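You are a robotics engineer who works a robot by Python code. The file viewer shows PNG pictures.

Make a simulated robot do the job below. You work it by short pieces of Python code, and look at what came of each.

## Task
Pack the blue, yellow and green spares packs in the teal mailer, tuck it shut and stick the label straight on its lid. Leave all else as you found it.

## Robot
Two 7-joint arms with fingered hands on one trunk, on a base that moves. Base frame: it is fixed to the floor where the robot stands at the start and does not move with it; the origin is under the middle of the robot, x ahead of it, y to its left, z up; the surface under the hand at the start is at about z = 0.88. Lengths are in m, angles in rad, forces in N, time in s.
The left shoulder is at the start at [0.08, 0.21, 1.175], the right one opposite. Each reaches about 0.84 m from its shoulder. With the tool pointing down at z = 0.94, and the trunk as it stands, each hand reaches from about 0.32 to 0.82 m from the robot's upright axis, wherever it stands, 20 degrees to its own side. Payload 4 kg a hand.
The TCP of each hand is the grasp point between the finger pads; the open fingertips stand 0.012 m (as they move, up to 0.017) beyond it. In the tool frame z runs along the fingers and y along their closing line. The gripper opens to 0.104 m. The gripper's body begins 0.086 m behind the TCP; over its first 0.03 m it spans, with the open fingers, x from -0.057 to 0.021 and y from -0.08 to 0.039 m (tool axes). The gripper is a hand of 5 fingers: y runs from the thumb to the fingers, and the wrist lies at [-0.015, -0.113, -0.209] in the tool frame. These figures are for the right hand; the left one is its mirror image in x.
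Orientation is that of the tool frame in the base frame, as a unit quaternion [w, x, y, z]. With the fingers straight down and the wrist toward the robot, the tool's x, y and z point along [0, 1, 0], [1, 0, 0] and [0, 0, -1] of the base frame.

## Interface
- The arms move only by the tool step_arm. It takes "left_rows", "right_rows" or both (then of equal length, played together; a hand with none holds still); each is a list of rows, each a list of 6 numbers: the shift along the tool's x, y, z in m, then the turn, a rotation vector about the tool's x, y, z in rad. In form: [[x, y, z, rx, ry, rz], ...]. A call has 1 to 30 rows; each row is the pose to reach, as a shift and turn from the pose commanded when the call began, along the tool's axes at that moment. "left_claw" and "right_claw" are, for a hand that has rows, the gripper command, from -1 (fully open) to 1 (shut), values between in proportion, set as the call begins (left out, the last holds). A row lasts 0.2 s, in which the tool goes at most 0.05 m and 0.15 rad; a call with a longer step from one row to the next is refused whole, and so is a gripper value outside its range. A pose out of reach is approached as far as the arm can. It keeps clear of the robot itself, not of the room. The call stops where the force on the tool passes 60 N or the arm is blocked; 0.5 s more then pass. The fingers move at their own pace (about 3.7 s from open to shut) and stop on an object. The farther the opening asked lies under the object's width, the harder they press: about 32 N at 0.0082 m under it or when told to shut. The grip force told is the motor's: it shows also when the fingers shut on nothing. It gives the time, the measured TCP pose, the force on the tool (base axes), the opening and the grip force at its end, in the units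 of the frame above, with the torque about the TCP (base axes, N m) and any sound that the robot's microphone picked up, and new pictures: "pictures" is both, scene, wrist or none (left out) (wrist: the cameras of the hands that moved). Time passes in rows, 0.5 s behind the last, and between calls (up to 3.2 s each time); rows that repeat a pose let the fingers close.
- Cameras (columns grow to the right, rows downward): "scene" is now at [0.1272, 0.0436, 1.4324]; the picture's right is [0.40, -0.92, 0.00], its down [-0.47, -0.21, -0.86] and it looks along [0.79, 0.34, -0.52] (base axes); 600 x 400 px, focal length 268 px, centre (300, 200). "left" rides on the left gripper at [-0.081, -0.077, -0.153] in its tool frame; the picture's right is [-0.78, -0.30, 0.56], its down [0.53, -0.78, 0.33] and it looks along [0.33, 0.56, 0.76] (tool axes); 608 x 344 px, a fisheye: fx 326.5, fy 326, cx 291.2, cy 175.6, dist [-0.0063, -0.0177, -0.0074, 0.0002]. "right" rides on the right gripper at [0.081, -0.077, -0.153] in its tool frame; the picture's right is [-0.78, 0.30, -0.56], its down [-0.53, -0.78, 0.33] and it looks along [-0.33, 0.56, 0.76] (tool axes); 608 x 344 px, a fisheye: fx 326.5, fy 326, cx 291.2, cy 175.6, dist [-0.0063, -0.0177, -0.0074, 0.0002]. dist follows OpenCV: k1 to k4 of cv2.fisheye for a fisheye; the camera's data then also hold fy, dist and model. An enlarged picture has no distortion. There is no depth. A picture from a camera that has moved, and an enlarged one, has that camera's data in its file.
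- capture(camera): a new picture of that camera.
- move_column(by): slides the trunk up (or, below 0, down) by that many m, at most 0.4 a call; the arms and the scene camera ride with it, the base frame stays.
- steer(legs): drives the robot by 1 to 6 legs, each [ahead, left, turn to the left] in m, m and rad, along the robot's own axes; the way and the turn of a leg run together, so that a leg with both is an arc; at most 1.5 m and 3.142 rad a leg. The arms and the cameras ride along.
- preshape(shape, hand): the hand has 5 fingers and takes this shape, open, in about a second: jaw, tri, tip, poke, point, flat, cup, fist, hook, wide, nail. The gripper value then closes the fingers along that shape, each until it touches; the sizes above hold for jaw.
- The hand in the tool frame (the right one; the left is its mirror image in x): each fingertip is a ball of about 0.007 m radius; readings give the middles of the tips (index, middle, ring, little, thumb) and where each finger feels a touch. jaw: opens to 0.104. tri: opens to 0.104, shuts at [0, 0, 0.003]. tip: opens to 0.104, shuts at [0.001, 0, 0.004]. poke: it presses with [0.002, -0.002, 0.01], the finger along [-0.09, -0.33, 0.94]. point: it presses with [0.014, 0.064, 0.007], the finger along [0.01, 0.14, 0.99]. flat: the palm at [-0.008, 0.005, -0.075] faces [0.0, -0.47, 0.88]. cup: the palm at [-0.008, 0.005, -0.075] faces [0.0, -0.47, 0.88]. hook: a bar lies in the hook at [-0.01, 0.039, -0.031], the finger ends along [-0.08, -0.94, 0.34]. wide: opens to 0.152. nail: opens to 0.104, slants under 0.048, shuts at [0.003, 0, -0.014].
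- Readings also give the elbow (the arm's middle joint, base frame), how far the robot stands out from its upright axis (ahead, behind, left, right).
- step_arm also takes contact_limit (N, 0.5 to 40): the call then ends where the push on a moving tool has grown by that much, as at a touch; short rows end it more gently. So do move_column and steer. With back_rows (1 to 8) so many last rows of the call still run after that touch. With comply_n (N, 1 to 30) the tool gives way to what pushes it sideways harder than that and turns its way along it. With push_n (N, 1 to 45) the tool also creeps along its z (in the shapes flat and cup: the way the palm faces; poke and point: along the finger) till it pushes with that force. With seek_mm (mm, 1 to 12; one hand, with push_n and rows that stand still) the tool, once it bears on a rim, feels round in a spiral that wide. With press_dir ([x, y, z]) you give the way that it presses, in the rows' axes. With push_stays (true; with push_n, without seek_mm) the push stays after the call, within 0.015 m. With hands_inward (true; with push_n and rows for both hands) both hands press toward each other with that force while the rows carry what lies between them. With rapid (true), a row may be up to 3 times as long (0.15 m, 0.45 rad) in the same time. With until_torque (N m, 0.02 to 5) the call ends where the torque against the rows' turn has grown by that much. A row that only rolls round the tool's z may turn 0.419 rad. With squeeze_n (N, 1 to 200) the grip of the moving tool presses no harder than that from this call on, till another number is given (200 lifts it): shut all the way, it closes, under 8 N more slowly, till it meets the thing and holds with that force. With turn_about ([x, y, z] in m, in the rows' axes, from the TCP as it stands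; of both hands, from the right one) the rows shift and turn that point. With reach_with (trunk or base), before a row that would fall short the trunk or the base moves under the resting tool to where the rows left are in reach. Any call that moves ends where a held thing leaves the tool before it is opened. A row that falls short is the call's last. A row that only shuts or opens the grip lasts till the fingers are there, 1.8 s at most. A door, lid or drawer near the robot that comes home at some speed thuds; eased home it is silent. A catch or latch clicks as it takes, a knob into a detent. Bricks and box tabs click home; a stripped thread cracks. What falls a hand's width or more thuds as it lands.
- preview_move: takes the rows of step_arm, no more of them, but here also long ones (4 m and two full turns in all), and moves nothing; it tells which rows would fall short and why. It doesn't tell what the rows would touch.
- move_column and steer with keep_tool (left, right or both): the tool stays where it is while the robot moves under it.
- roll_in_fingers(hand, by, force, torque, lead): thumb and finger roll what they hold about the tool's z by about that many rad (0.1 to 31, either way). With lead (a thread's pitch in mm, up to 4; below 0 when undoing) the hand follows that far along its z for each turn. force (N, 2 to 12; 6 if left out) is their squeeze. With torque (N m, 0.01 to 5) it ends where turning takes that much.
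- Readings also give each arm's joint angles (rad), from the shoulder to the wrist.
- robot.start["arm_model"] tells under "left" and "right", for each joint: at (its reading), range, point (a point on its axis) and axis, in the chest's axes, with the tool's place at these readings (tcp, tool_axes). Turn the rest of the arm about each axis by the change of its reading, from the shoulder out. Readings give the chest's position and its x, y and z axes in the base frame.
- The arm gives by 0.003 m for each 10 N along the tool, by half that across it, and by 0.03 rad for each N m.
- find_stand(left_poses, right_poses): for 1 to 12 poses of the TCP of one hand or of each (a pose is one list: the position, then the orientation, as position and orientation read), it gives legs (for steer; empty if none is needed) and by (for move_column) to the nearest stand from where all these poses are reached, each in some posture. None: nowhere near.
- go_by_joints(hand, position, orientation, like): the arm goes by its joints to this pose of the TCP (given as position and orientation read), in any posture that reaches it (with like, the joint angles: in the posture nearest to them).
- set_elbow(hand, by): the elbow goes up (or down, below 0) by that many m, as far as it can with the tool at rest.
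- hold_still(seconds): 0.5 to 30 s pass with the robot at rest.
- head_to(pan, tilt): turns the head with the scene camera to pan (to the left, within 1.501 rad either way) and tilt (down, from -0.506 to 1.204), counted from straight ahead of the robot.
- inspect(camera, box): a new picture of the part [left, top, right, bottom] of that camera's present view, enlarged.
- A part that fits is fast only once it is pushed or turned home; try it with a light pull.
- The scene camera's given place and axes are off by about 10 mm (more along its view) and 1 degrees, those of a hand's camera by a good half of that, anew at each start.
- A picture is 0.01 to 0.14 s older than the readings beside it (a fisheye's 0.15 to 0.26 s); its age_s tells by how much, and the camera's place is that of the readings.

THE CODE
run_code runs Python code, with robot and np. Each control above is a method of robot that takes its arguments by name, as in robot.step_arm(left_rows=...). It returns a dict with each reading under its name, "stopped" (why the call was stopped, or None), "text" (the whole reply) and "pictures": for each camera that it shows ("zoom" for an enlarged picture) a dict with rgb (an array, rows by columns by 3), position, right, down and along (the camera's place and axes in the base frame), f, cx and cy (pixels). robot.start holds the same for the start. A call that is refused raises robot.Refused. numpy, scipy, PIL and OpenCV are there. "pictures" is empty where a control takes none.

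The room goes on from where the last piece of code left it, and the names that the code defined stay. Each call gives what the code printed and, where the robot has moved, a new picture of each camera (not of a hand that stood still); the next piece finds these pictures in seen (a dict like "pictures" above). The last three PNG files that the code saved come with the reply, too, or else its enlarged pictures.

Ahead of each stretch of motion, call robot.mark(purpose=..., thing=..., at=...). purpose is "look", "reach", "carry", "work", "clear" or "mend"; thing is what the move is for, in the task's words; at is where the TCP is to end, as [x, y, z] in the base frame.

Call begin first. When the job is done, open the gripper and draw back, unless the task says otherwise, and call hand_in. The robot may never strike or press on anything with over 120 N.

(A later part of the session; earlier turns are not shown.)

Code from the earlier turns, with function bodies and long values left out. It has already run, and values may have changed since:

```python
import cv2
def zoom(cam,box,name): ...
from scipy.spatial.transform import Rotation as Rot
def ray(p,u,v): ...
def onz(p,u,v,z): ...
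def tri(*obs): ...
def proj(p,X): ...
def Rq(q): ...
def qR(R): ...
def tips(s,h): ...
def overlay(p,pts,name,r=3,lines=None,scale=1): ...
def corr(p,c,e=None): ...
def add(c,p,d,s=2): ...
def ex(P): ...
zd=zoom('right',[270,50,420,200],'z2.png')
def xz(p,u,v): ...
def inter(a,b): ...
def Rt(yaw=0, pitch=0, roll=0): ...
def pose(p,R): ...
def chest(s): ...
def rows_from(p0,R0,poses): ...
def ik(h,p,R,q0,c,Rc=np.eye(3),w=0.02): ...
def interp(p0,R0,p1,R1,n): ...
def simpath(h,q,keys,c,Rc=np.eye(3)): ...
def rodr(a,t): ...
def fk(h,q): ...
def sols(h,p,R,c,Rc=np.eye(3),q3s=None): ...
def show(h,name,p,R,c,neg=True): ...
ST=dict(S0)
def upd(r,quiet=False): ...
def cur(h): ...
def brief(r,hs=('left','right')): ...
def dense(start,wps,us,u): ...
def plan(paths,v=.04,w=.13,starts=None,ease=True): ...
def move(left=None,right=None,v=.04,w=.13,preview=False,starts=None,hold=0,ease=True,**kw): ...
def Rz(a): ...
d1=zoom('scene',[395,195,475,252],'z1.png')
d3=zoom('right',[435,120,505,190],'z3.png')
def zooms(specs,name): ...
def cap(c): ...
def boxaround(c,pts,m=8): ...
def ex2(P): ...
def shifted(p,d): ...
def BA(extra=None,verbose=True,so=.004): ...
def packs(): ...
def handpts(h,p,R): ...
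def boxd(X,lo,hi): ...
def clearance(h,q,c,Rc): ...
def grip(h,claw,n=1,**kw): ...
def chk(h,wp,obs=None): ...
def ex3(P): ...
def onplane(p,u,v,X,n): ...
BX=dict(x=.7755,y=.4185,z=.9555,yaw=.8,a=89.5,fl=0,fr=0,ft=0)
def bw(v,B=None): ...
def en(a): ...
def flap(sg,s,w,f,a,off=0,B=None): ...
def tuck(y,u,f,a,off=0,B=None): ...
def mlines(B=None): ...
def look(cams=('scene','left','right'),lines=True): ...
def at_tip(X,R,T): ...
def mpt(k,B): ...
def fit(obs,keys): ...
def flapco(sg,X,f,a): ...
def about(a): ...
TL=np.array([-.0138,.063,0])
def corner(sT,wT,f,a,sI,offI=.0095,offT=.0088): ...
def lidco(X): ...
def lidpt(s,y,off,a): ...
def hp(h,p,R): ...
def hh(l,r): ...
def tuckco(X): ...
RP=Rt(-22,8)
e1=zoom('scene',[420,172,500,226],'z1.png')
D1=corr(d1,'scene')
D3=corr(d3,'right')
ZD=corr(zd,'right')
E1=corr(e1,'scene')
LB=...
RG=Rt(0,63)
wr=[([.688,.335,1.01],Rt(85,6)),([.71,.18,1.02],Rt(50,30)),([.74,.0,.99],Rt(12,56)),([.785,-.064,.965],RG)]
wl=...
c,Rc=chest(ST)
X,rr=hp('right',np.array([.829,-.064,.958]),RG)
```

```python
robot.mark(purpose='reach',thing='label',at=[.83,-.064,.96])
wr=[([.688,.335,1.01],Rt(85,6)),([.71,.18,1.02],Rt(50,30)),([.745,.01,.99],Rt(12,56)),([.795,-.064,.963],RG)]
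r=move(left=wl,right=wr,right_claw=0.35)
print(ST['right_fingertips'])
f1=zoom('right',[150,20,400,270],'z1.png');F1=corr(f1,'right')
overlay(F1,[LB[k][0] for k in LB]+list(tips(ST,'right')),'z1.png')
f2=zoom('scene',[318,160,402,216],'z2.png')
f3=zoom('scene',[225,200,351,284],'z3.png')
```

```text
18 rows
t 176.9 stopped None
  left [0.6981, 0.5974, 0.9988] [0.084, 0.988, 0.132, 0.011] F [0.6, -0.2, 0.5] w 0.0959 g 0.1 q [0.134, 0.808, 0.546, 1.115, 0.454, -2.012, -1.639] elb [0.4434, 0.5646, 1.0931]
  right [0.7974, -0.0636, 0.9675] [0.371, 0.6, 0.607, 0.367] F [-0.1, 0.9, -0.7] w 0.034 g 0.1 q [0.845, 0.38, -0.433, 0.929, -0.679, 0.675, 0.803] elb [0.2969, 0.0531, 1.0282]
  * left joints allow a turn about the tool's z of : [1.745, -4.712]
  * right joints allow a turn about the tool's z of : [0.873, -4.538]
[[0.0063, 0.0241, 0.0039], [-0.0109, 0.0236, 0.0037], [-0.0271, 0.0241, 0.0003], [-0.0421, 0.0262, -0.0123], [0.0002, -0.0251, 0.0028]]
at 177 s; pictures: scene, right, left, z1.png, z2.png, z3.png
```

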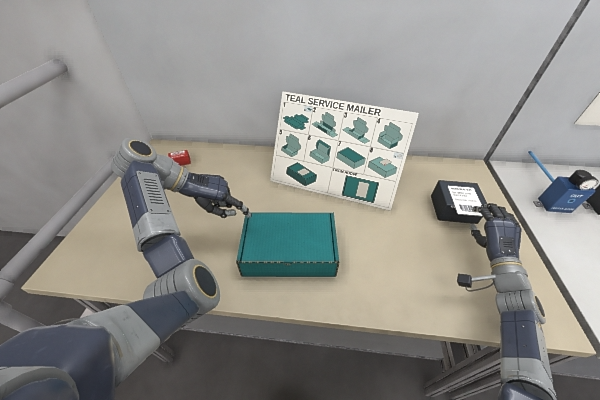

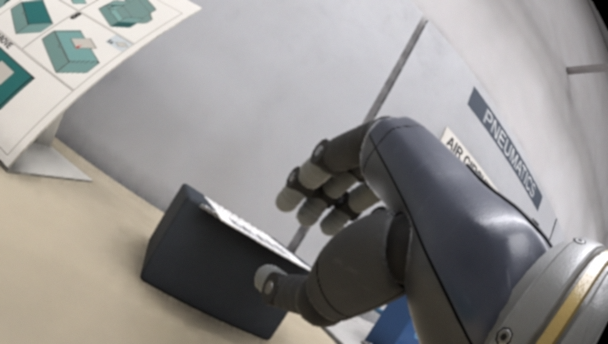

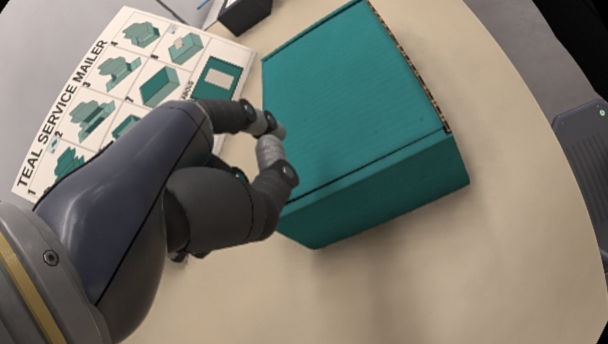

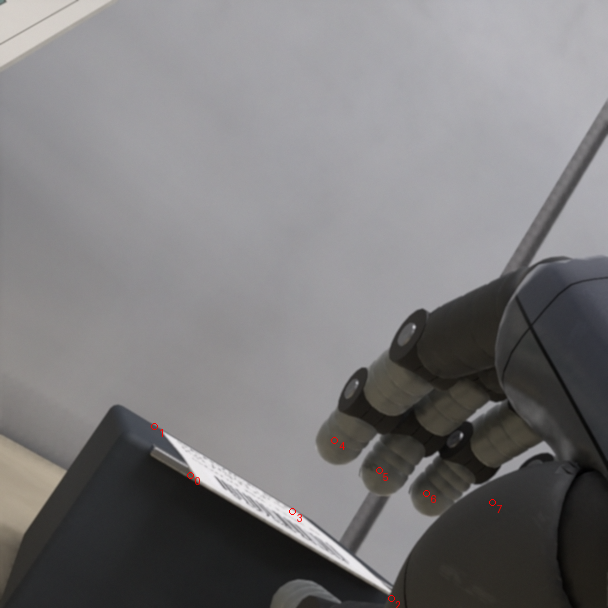

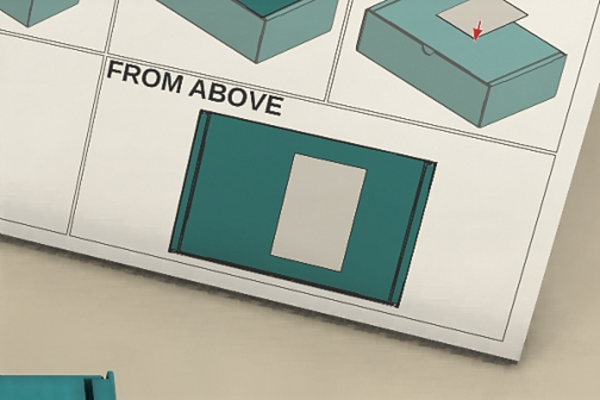

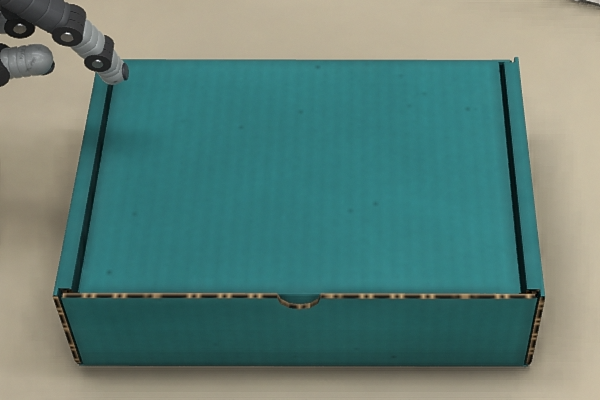

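```python
Hm=cv2.getPerspectiveTransform(np.float32([(201,110),(436,163),(398,307),(169,250)]),np.float32([(.002,.1245),(.002,-.1245),(-.159,-.1245),(-.159,.1245)]))
q=cv2.perspectiveTransform(np.float32([[(294,153),(366,169),(341,271),(270,254)]]),Hm)[0];print(q,q.mean(0))
r=move(right=[([.830,-.0645,.9595],RG)],v=.012)
r=grip('right',1,squeeze_n=15)
if ST['right_finger_force']<5: r=grip('right',1,n=5)
f1=zoom('right',[150,120,374,344],'z1.png');F1=corr(f1,'right')
overlay(F1,[LB[k][0] for k in LB],'z1.png')
f2=zoom('scene',[425,172,515,232],'z2.png');overlay(corr(f2,'scene'),[LB[k][0] for k in LB],'z2.png')
```

```text
[[-0.0213  0.0184]
 [-0.0208 -0.0577]
 [-0.1355 -0.0586]
 [-0.136   0.0178]] [-0.0784 -0.02  ]
5 rows
t 178.3 stopped None
  right [0.8305, -0.0649, 0.9576] [0.369, 0.602, 0.604, 0.369] F [0.4, 0.1, 0.9] w 0.034 g 0.0 q [0.719, 0.49, -0.37, 0.742, -0.562, 0.7, 0.698] elb [0.3293, 0.0445, 1.0413]
  * right joints allow a turn about the tool's z of : [1.047, -4.712]
t 180.4 stopped None
  right [0.8296, -0.0654, 0.9604] [0.371, 0.601, 0.603, 0.371] F [1.9, -2.0, 4.6] w 0.0 g 14.7 q [0.719, 0.492, -0.368, 0.744, -0.559, 0.703, 0.696] elb [0.3318, 0.0408, 1.0419]
  * left_mean force : [0.15, 0.18, 0.02]
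  * right_mean force : [-0.32, -0.1, 1.03]
  * right_touch : [[0.0086, 0.0003, 0.0063], [-0.0105, 0.0, 0.0067], [-0.0275, -0.0039, 0.0021], None, [0.001, -0.0045, -0.0019]]
  * right joints allow a turn about the tool's z of : [1.047, -4.712]
[[0.0095, 0.0034, 0.0042], [-0.0096, 0.0038, 0.0045], [-0.0273, 0.0025, 0.0], [-0.0421, 0.0008, -0.0115], [0.001, -0.0081, 0.0034]]
at 180 s; pictures: scene, right, z1.png, z2.png
```

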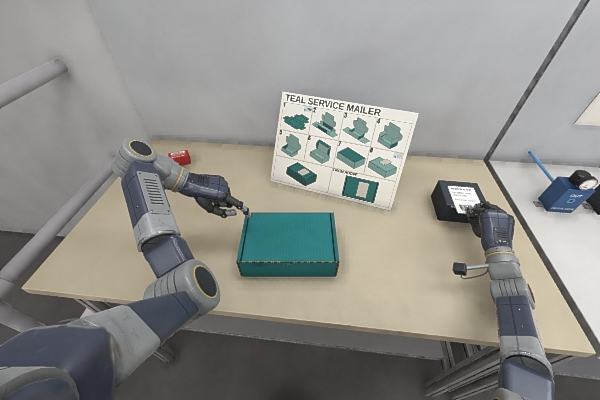

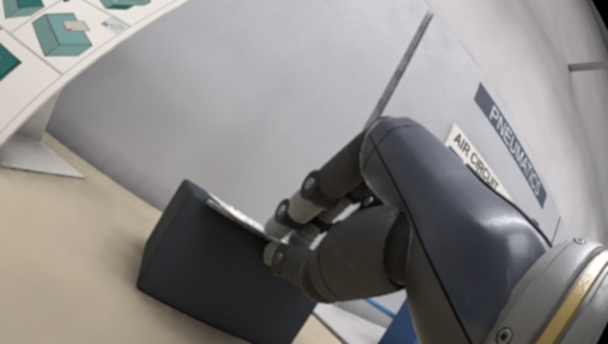

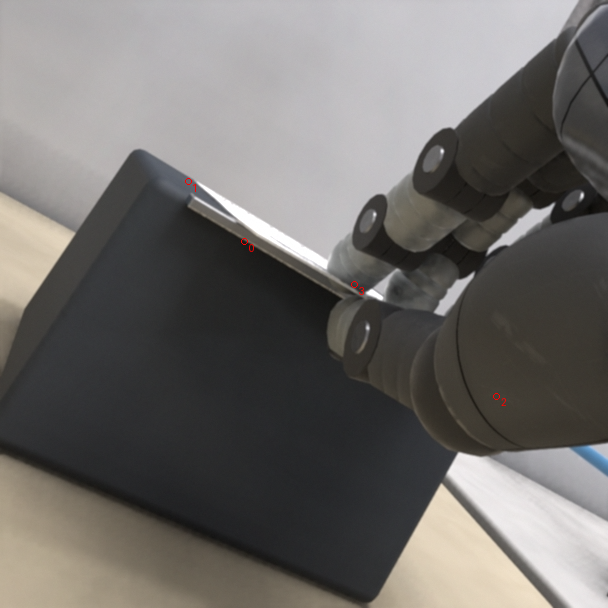

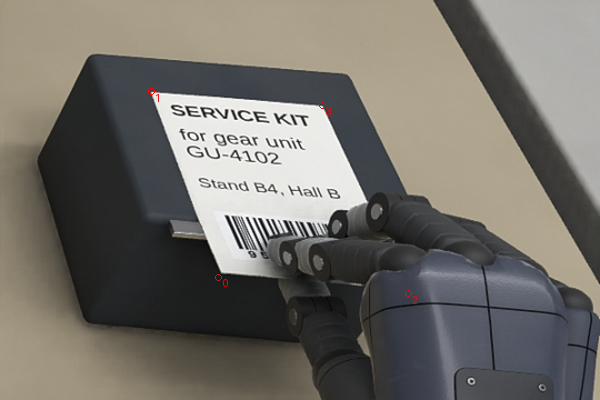

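```python
robot.mark(purpose='work',thing='label',at=[.84,-.065,1.03])
r=move(right=[([.8345,-.0654,.987],RG)],v=.006,hold=2)
f1=zoom('right',[150,120,374,344],'z1.png');F1=corr(f1,'right')
overlay(F1,[LB[k][0] for k in LB],'z1.png')
f2=zoom('scene',[425,165,515,225],'z2.png');overlay(corr(f2,'scene'),[LB[k][0] for k in LB],'z2.png')
```

```text
8 rows
t 182.1 stopped None
  right [0.8352, -0.065, 0.9839] [0.369, 0.603, 0.603, 0.369] F [0.0, 0.3, 0.3] w 0.0 g 14.3 q [0.747, 0.487, -0.41, 0.845, -0.604, 0.618, 0.777] elb [0.3247, 0.0402, 1.0431]
  * left_mean force : [0.39, -0.28, -0.09]
  * right_mean force : [-0.26, -0.39, -0.08]
  * right_touch : [[0.0077, -0.0019, 0.0032], [-0.0115, -0.0011, 0.0022], None, None, [0.0013, -0.0021, 0.0034]]
  * right joints allow a turn about the tool's z of : [0.873, -4.712]
at 182 s; pictures: scene, right, z1.png, z2.png
```

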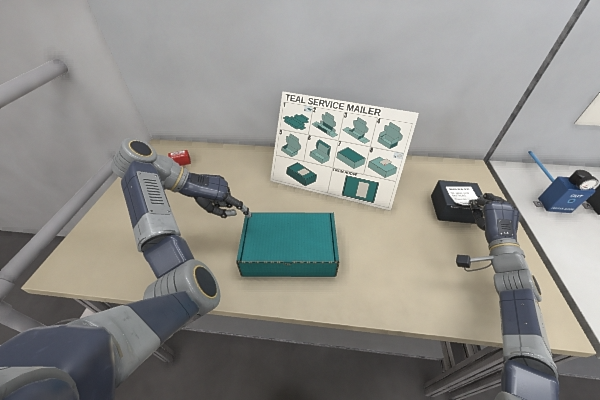

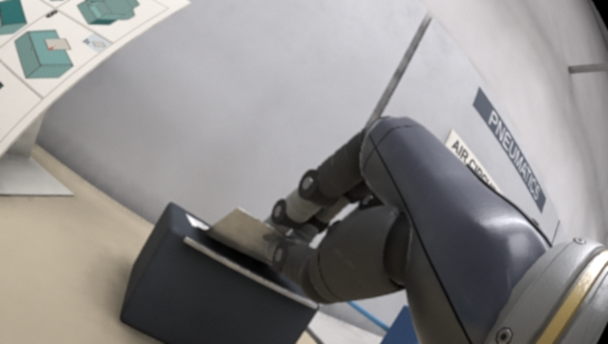

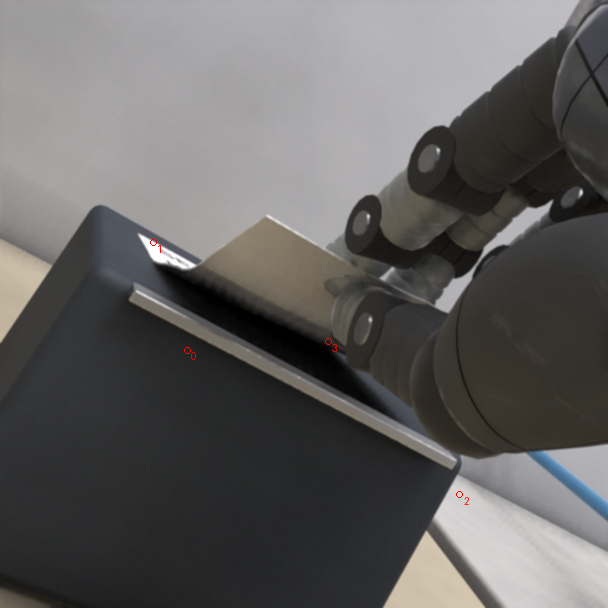

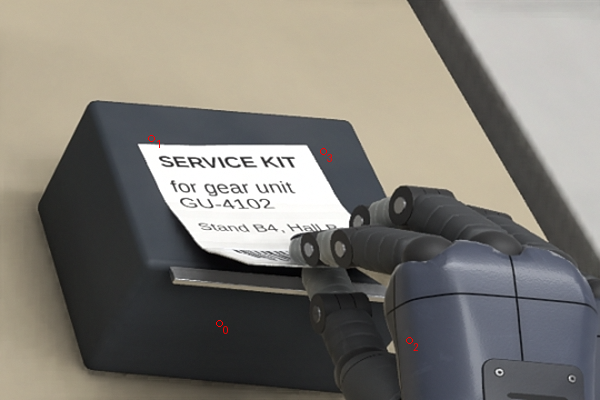

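```python
fit([(corr(f3,'scene'),dict(FLt=(53,294),FRt=(545,295),FRb=(529,364),FLb=(76,366),BRt=(519,57)))],['x','y','yaw'])
Y=BX['yaw']
over=bw([-.122,-.02,.12])
wr=[([.833,-.058,1.04],RG),([.75,.10,1.078],Rt(1,63)),([.665,.30,1.078],Rt(2,63)),(over,Rt(Y-3.5,63))]
r=move(right=wr+[(bw([-.115,-.02,.04]),Rt(Y-3.5,70))],preview=True)
if 'short' not in r['text']:
    robot.mark(purpose='carry',thing='label',at=[float(x) for x in bw([-.115,-.02,.04])])
    r=move(right=wr,v=.028)
    print(ST['left_elbow'])
    p,R=cur('right');pts=[p+[dx,dy,dz] for dx in(-.02,.11) for dy in(-.05,.05) for dz in(.01,-.09)]
    h1=zoom(*boxaround('scene',pts),'z1.png');h2=zoom('right',[110,120,334,344],'z2.png');h3=zoom('left',[200,0,420,220],'z3.png')
```

```text
{'x': 0.7676, 'y': 0.4412, 'z': 0.9555, 'yaw': 6.9283, 'a': 0.0, 'fl': 92.8166, 'fr': 89.79, 'ft': 90.0} res mm [ 0.6  0.1 -0.8 -0.3  0.3  0.6  1.  -0.6 -1.1  0.7]
18 rows: every row is in reach
right fingertips at the last pose, as now bent (base frame): [[0.661, 0.416, 0.999], [0.663, 0.399, 1.002], [0.658, 0.381, 1.001], [0.648, 0.366, 1.003], [0.656, 0.408, 0.991]]
22 rows
t 190.0 stopped None
  right [0.6503, 0.4075, 1.0778] [0.356, 0.586, 0.62, 0.381] F [0.4, 0.6, 0.4] w 0.0 g 15.3 q [1.208, -0.168, -2.044, 1.618, 1.3, 0.759, -1.564] elb [0.2091, 0.1649, 1.0163]
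  * right_touch : [[0.0019, -0.0013, 0.0037], [-0.0089, -0.001, 0.0019], None, None, [-0.0022, -0.0025, 0.0029]]
  * right joints allow a turn about the tool's z of : [0.698, -0.524]
[0.4455, 0.5669, 1.0946]
at 190 s; pictures: scene, right, z1.png, z2.png, z3.png
```

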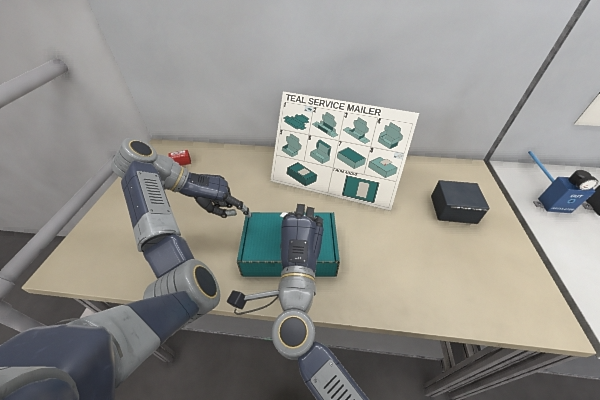

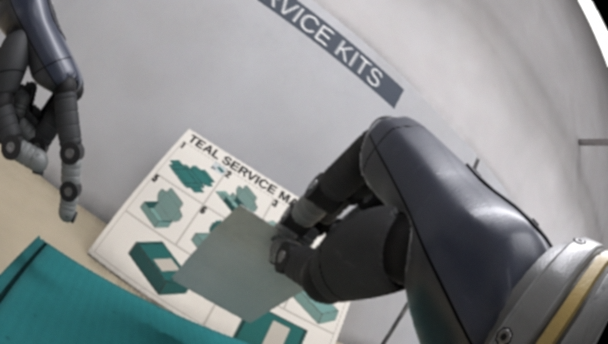

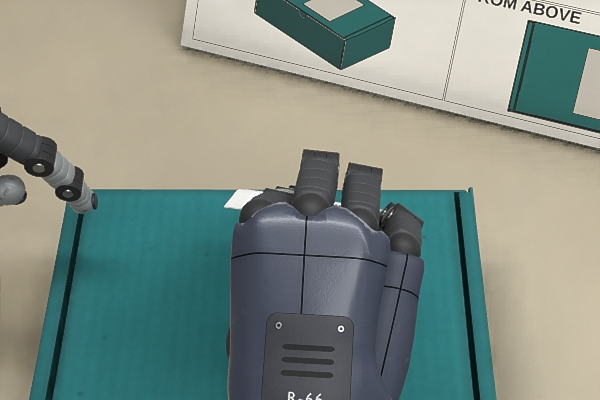

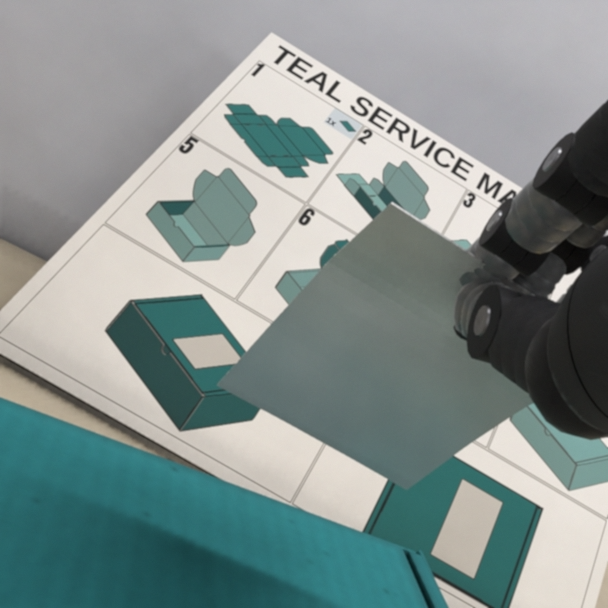

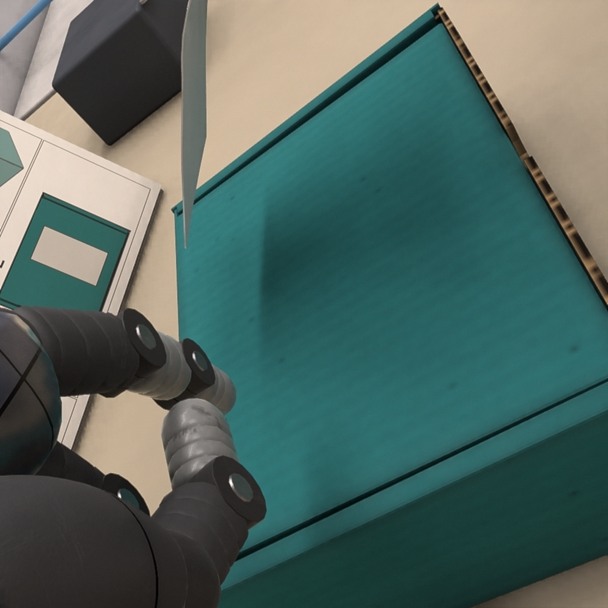

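```python
H1_,H2_,H3_=corr(h1,'scene'),corr(h2,'right'),corr(h3,'left')
fl=tri((H1_,235,190),(H2_,216,386),(H3_,185,249));fr=tri((H2_,408,489),(H3_,180,70));nl=tri((H1_,223,207),(H2_,392,205))
print(fl,fr,nl)
def tob(X): return Rz(BX['yaw']).T@(np.array(X)-bw([0,0,0]))
p,R=cur('right')
for X in(fl,fr,nl): print(tob(X[0]),R.T@(X[0]-p))
print(tob(p),np.linalg.norm(fl[0]-fr[0]),np.linalg.norm(fl[0]-nl[0]))
o,d=ray(H2_,408,489);v=o-fl[0];t=-(v@d)+np.sqrt((v@d)**2-v@v+.0762**2);print(tob(o+t*d),proj(H3_,o+t*d))
print([tob(tri(*ob)[0]) for ob in([(H1_,235,190),(H2_,216,386)],[(H1_,235,190),(H3_,185,249)],[(H2_,216,386),(H3_,185,249)])])
```

```text
(array([0.7218, 0.4478, 1.0042]), [0.0055, 0.006, 0.0011]) (array([0.711 , 0.3686, 1.0148]), [0.0123, 0.0123]) (array([0.646 , 0.4415, 1.0822]), [0.0005, 0.0005])
[-0.0446  0.012   0.0487] [ 0.0356 -0.032   0.0993]
[-0.0649 -0.0652  0.0593] [-0.0428 -0.0293  0.0805]
[-0.1206  0.0149  0.1267] [ 0.0342  0.0027 -0.0039]
[-0.1205 -0.0193  0.1223] 0.0805944576472402 0.10891770258530636
[-0.0723 -0.059   0.0495] [[233.0185 107.5851]]
[array([-0.0464,  0.0122,  0.0493]), array([-0.0455,  0.017 ,  0.0523]), array([-0.0409,  0.0051,  0.045 ])]
at 190 s; pictures: none, as the robot has not moved
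```

```python
h1=zoom(*boxaround('scene',pts),'z1.png');h2=zoom('right',[110,120,334,344],'z2.png');h3=zoom('left',[200,0,420,220],'z3.png')
H1_,H2_,H3_=corr(h1,'scene'),corr(h2,'right'),corr(h3,'left')
for i,H in enumerate((H1_,H2_,H3_)): overlay(H,[fl[0],nl[0]],'z%d.png'%(i+1),lines=mlines()[:1])
```

```text
at 190 s; pictures: z1.png, z2.png, z3.png
```

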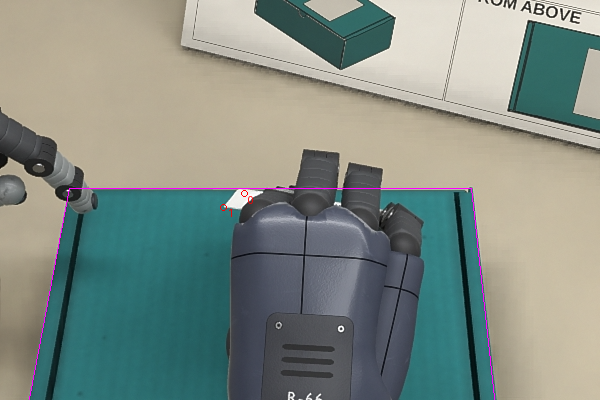

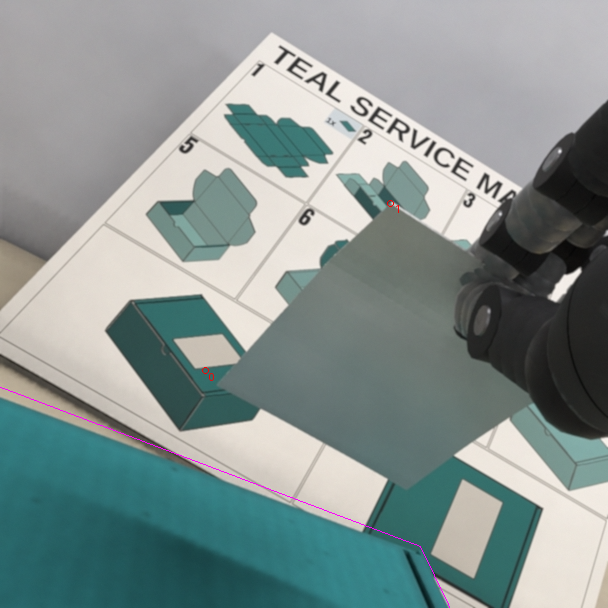

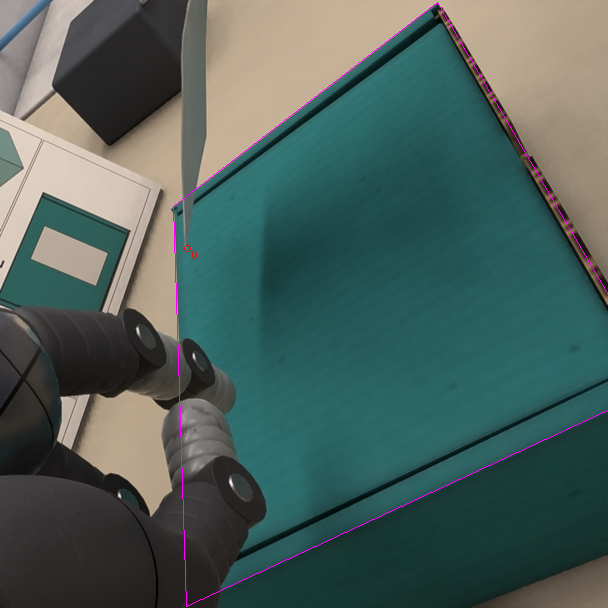

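```python
fl=tri((H2_,216,386),(H3_,185,249));fr=tri((H2_,408,489),(H3_,206,140))
print(fl,fr,np.linalg.norm(fl[0]-fr[0]),np.linalg.norm(fl[0]-nl[0]))
for X in(fl,fr,nl): print(tob(X[0]),R.T@(X[0]-p))
ev=tob(fl[0])-tob(fr[0]);print('edge yaw',np.degrees(np.arctan2(-ev[0],ev[1])),'roll',np.degrees(np.arctan2(ev[2],ev[1])))
lv=tob(fl[0])-tob(nl[0]);print(lv,np.degrees(np.arcsin(lv@ev/np.linalg.norm(lv)/np.linalg.norm(ev))))
def pl(H,a,b):
    n=np.cross(ray(H,*a)[1],ray(H,*b)[1]);return Rz(BX['yaw']).T@n/np.linalg.norm(n)
Ns=np.array([pl(H2_,(216,386),(408,489)),pl(H2_,(392,205),(470,252)),pl(H3_,(185,249),(206,140)),lv/np.linalg.norm(lv)])
w_=np.linalg.svd(Ns)[2][-1];w_*=np.sign(w_[1]);print(w_,np.degrees(Ns@w_),np.degrees(np.arctan2(-w_[0],w_[1])),np.degrees(np.arctan2(w_[2],w_[1])))
print(ST['right_fingertips'])
```

```text
(array([0.7263, 0.4414, 1.0005]), [0.0006, 0.0006]) (array([0.725 , 0.3641, 0.9967]), [0.0004, 0.0004]) 0.07740179819098168 0.1145487452410779
[-0.0409  0.0051  0.045 ] [ 0.0289 -0.0334  0.1047]
[-0.0515 -0.0714  0.0412] [-0.0482 -0.0391  0.101 ]
[-0.1206  0.0149  0.1267] [ 0.0342  0.0027 -0.0039]
edge yaw -7.901483021224456 roll 2.809631044691388
[ 0.0797 -0.0098 -0.0817] -1.3613001130816533
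[0.1645 0.9862 0.0209] [ 0.2401 -1.5138  0.8746  0.8714] -9.471891020399509 1.2114431887840889
[[0.0015, 0.0026, 0.0047], [-0.0118, 0.003, 0.0028], [-0.0269, 0.0029, -0.0014], [-0.0421, 0.0008, -0.0115], [-0.0016, -0.0069, 0.0019]]
at 190 s; pictures: none, as the robot has not moved
```

```python
mid=(fl[0]+fr[0])/2;MT=R.T@(mid-p)
Rn=Rz(Y)@Rot.from_euler('x',-2,degrees=True).as_matrix()@Rz(8.5)@Rz(-Y)@R
tgt=at_tip(bw([-.023,-.02,.013]),Rn,MT);print(tgt[0])
r=move(right=[tgt,(bw([-.121,-.02,.03]),Rn)],preview=True)
if 'short' not in r['text']:
    r=move(right=[tgt],v=.01,w=.04)
    def labshots():
        global H1_,H2_,H3_
        p,R=cur('right');pts=[p+[dx,dy,dz] for dx in(-.02,.11) for dy in(-.05,.05) for dz in(.01,-.09)]
        h1=zoom(*boxaround('scene',pts),'z1.png');h2=zoom('right',[110,120,334,344],'z2.png');h3=zoom('left',[225,0,405,180],'z3.png')
        H1_,H2_,H3_=corr(h1,'scene'),corr(h2,'right'),corr(h3,'left')
        T=bw([[-.021,.018,0],[-.021,-.058,0],[-.135,-.058,0],[-.135,.018,0],[-.021,.018,0]])
        for i,H in enumerate((H1_,H2_,H3_)): overlay(H,[],'z%d.png'%(i+1),lines=mlines()[:1]+[T])
    labshots()
```

```text
[0.6715 0.4149 1.0475]
5 rows: every row is in reach
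right fingertips at the last pose, as now bent (base frame): [[0.654, 0.409, 0.987], [0.656, 0.396, 0.988], [0.656, 0.38, 0.99], [0.648, 0.363, 0.994], [0.649, 0.405, 0.979]]
6 rows
t 192.1 stopped None
  right [0.6721, 0.414, 1.0467] [0.338, 0.534, 0.668, 0.394] F [-0.2, -0.2, -0.4] w 0.0 g 14.8 q [1.3, -0.117, -2.035, 1.553, 1.197, 0.536, -1.386] elb [0.218, 0.1502, 1.0155]
  * right_touch : [[0.0018, -0.0008, 0.0034], [-0.0096, -0.001, 0.0023], None, None, [-0.0025, -0.0026, 0.0029]]
  * right joints allow a turn about the tool's z of : [1.047, -0.349]
at 192 s; pictures: scene, right, z1.png, z2.png, z3.png
```

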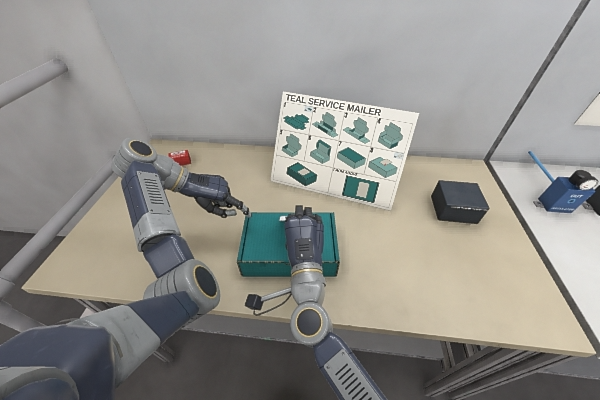

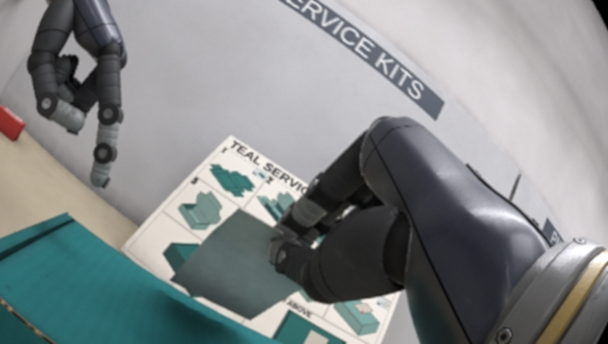

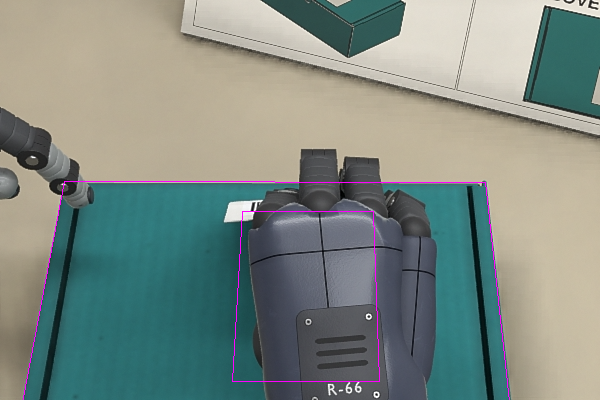

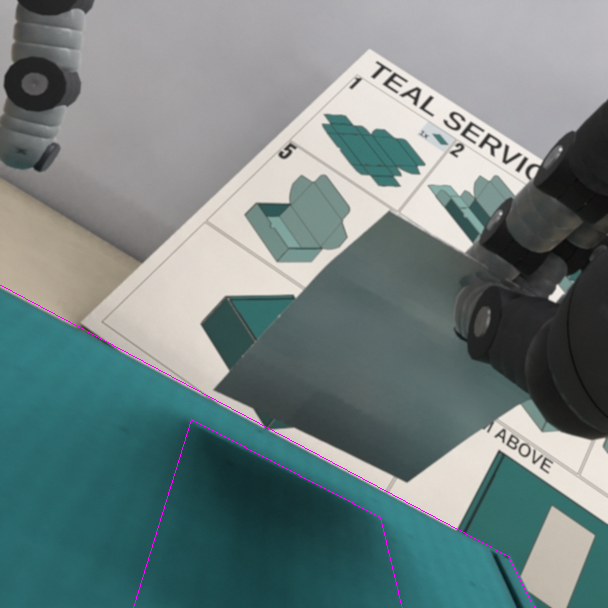

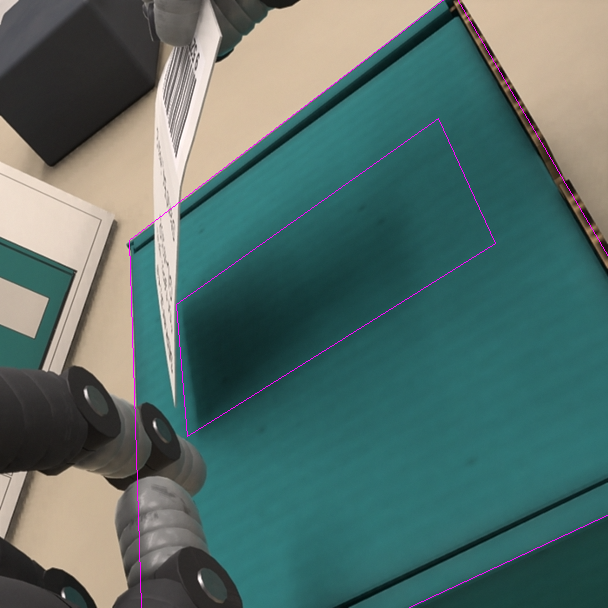

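```python
fl=tri((H2_,213,390),(H3_,175,410));fr=tri((H2_,407,483),(H3_,156,262));nl=tri((H1_,223,222),(H2_,389,211),(H3_,221,36))
print(fl,fr,nl,np.linalg.norm(fl[0]-fr[0]),np.linalg.norm(fl[0]-nl[0]))
p,R=cur('right')
for X in(fl,fr,nl): print(tob(X[0]),R.T@(X[0]-p))
ev=tob(fl[0])-tob(fr[0]);print('edge yaw',np.degrees(np.arctan2(-ev[0],ev[1])),'roll',np.degrees(np.arctan2(ev[2],ev[1])))
lv=tob(fl[0])-tob(nl[0]);print(lv)
Ns=np.array([pl(H2_,(213,390),(407,483)),pl(H2_,(389,211),(470,257)),pl(H3_,(175,410),(156,262)),pl(H1_,(223,222),(253,222)),lv/np.linalg.norm(lv)])
w_=np.linalg.svd(Ns)[2][-1];w_*=np.sign(w_[1]);print(w_,np.degrees(Ns@w_),np.degrees(np.arctan2(-w_[0],w_[1])),np.degrees(np.arctan2(w_[2],w_[1])))
labshots()
```

```text
(array([0.7401, 0.4565, 0.9682]), [0.0002, 0.0002]) (array([0.7478, 0.381 , 0.9735]), [0.0014, 0.0014]) (array([0.66  , 0.4471, 1.0502]), [0.0003, 0.0004, 0.0003]) 0.0761322762078113 0.1150250278107645
[-0.0255  0.0185  0.0127] [ 0.0303 -0.0342  0.1025]
[-0.0268 -0.0574  0.018 ] [-0.0454 -0.035   0.0943]
[-0.1061  0.0188  0.0947] [ 0.0347  0.0016 -0.0067]
edge yaw -1.0395328591934392 roll -4.038238198965038
[ 0.0806 -0.0003 -0.082 ]
[-0.0079  0.9993 -0.0378] [-0.1843 -1.3716 -0.5297  1.6898  1.0758] 0.45080608222488266 -2.1677446931978803
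at 192 s; pictures: z1.png, z2.png, z3.png
```

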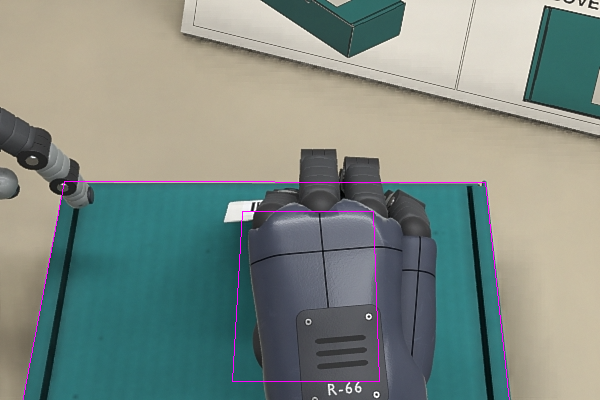

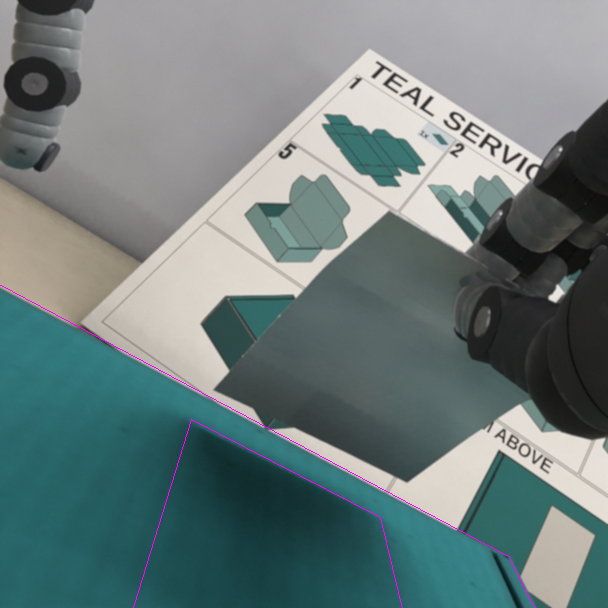

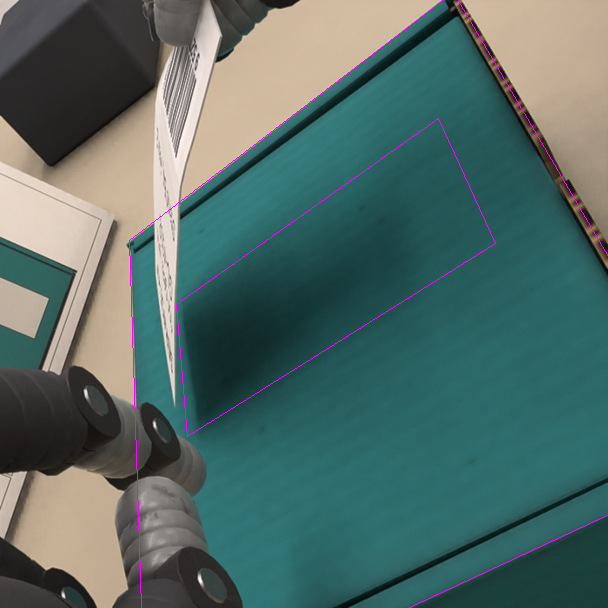

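```python
yb=tob(p)[1];print(tob(p))
wr=[(bw([-.094,yb,.079]),R),(bw([-.110,yb,.06]),R),(bw([-.119,yb,.043]),R),(bw([-.1225,yb,.029]),R)]
robot.mark(purpose='carry',thing='label',at=[float(x) for x in wr[-1][0]])
r=move(right=wr,v=.007)
labshots()
```

```text
[-0.0981 -0.0155  0.0912]
12 rows
t 194.7 stopped None
  right [0.648, 0.4106, 0.9854] [0.337, 0.534, 0.668, 0.394] F [-0.5, -0.2, 0.0] w 0.0 g 14.7 q [1.189, 0.0, -2.079, 1.403, 1.131, 0.756, -1.161] elb [0.2288, 0.114, 1.0152]
  * right_touch : [[0.0005, -0.0018, 0.0032], [-0.0108, -0.001, 0.0035], None, None, [-0.0028, -0.002, 0.0033]]
  * right joints allow a turn about the tool's z of : [1.396, -0.698]
at 195 s; pictures: scene, right, z1.png, z2.png, z3.png
```

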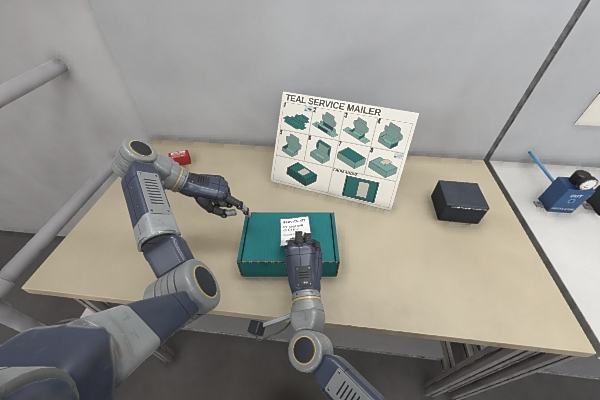

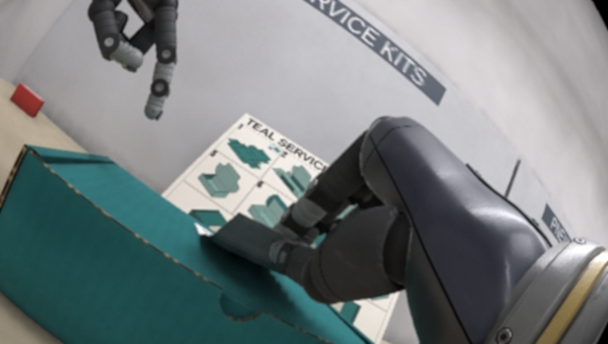

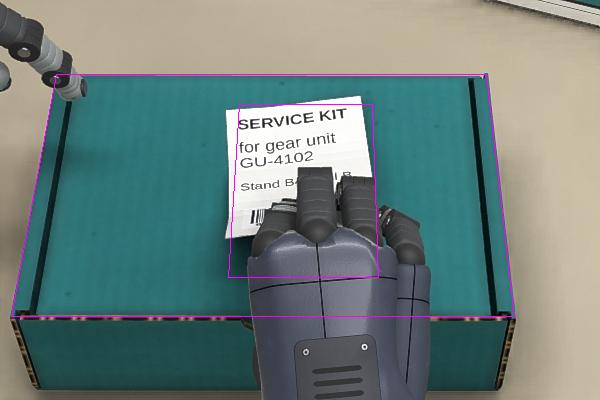

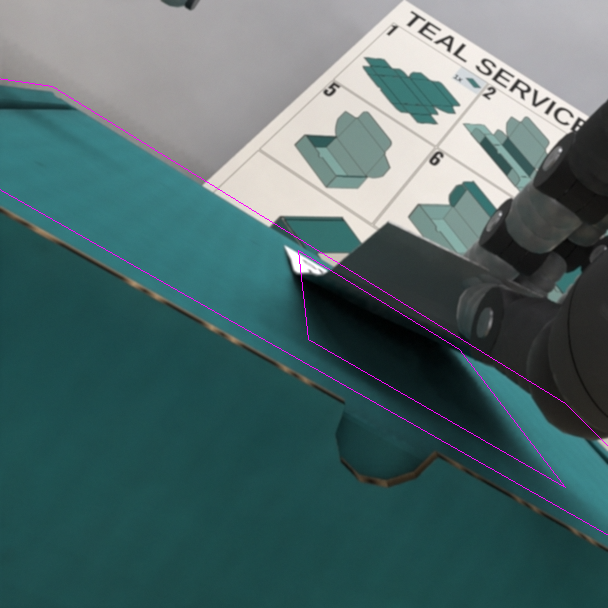

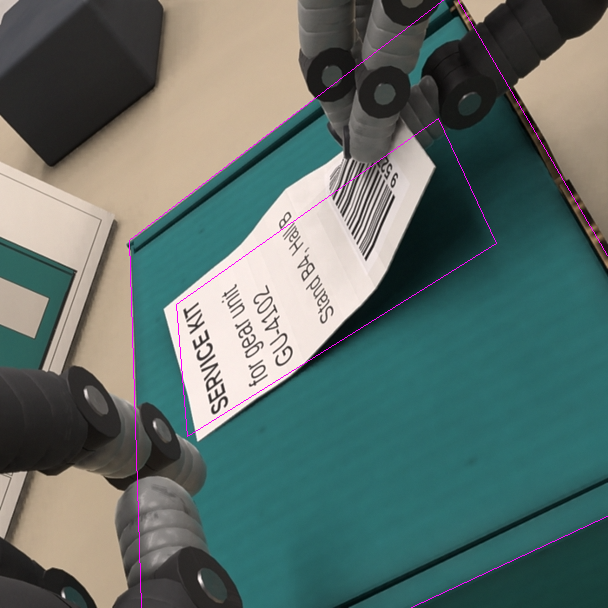

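```python
fl=tri((H1_,226,110),(H3_,198,441));fr=tri((H1_,361,96),(H3_,164,309));nl=tri((H1_,225,239),(H3_,436,167))
print(fl,fr,nl,np.linalg.norm(fl[0]-fr[0]),np.linalg.norm(fl[0]-nl[0]))
p,R=cur('right')
for X in(fl,fr,nl): print(tob(X[0]),R.T@(X[0]-p))
def yawof(H,a,b,z=.9545):
    A_,B_=tob(onz(H,*a,z)),tob(onz(H,*b,z));e=A_-B_;return round(float(np.degrees(np.arctan2(-e[0],e[1]))),2),A_,B_
print(yawof(H1_,(226,110),(361,96)),yawof(H3_,(198,441),(164,309)))
labshots()
```

```text
(array([0.7386, 0.4628, 0.9571]), [0.0, 0.0]) (array([0.7551, 0.3881, 0.9608]), [0.0002, 0.0002]) (array([0.6342, 0.4432, 0.9872]), [0.0007, 0.0007]) 0.07666690634230319 0.11038755312423969
[-0.0262  0.025   0.0016] [0.0336 0.0217 0.1006]
[-0.0188 -0.0512  0.0053] [-0.043   0.0235  0.1009]
[-0.1322  0.0181  0.0317] [ 0.0347 -0.0007 -0.0074]
(7.72, array([-0.0241,  0.0252, -0.001 ]), array([-0.0137, -0.0515, -0.001 ])) (7.06, array([-0.0244,  0.0216, -0.001 ]), array([-0.014 , -0.0626, -0.001 ]))
at 195 s; pictures: z1.png, z2.png, z3.png
```

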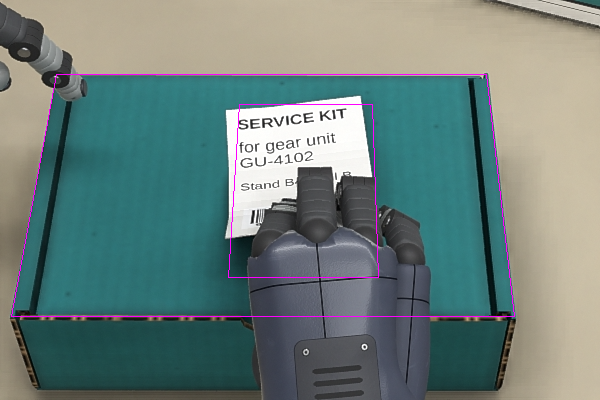

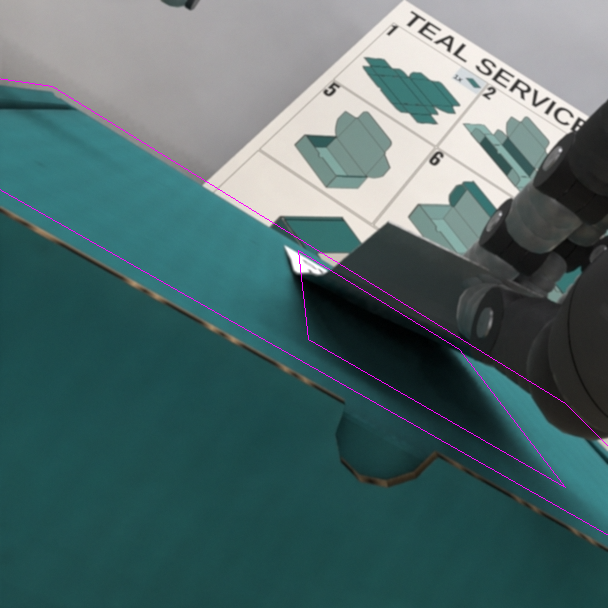

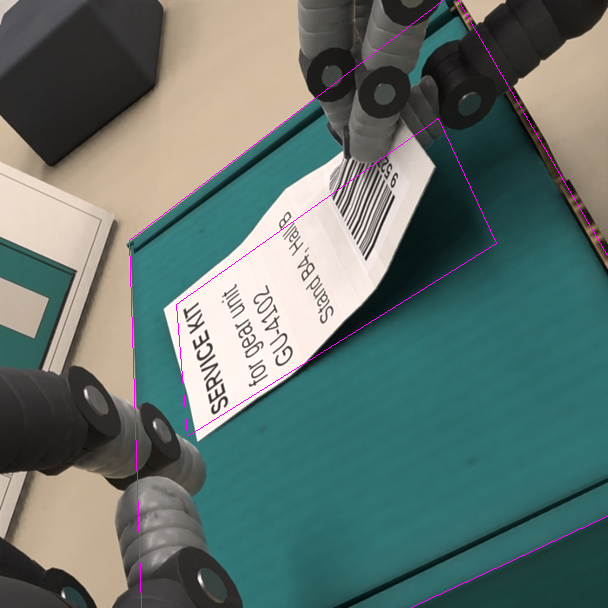

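```python
mid=(fl[0]+fr[0])/2;MT=R.T@(mid-p)
Rn=Rz(Y)@Rot.from_euler('x',2.6,degrees=True).as_matrix()@Rz(-5.0)@Rz(-Y)@R
tgt=at_tip(bw([-.0225,-.018,.0025]),Rn,MT);print(tob(tgt[0]),tob(p))
RW=Rt(-83+Y,15)
wl=[at_tip(bw([-.04,.04,.04]),RW,TL)]
r=move(left=wl+[at_tip(bw([-.036,-.045,.004]),RW,TL),at_tip(bw([-.128,-.045,.004]),RW,TL)],preview=True)
r=move(right=[tgt],left=wl,v=.016,w=.03)
labshots()
```

```text
[-0.1222 -0.0133  0.0292] [-0.1224 -0.0159  0.0299]
8 rows: every row is in reach
left fingertips at the last pose, as now bent (base frame): [[0.645, 0.381, 0.96], [0.649, 0.466, 0.997], [0.662, 0.474, 1.001], [0.674, 0.478, 1.006], [0.632, 0.416, 0.978]]
6 rows
t 196.5 stopped None
  left [0.7231, 0.5392, 0.9799] [0.128, 0.984, 0.122, 0.015] F [0.5, -1.1, 0.8] w 0.0959 g 0.1 q [0.037, 0.794, 0.569, 1.019, 0.52, -1.873, -1.625] elb [0.4452, 0.5471, 1.0922]
  right [0.6474, 0.4142, 0.9846] [0.342, 0.57, 0.636, 0.392] F [-0.2, 0.1, -0.1] w 0.0 g 14.6 q [1.203, -0.096, -2.058, 1.349, 1.079, 0.829, -1.148] elb [0.2171, 0.1419, 1.0166]
  * right_touch : [[0.0009, -0.0021, 0.0027], [-0.0095, -0.0007, 0.0028], None, None, [-0.0019, -0.0019, 0.0031]]
  * left joints allow a turn about the tool's z of : [1.396, -4.363]
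  * right joints allow a turn about the tool's z of : [1.047, -0.698]
at 196 s; pictures: scene, right, left, z1.png, z2.png, z3.png
```

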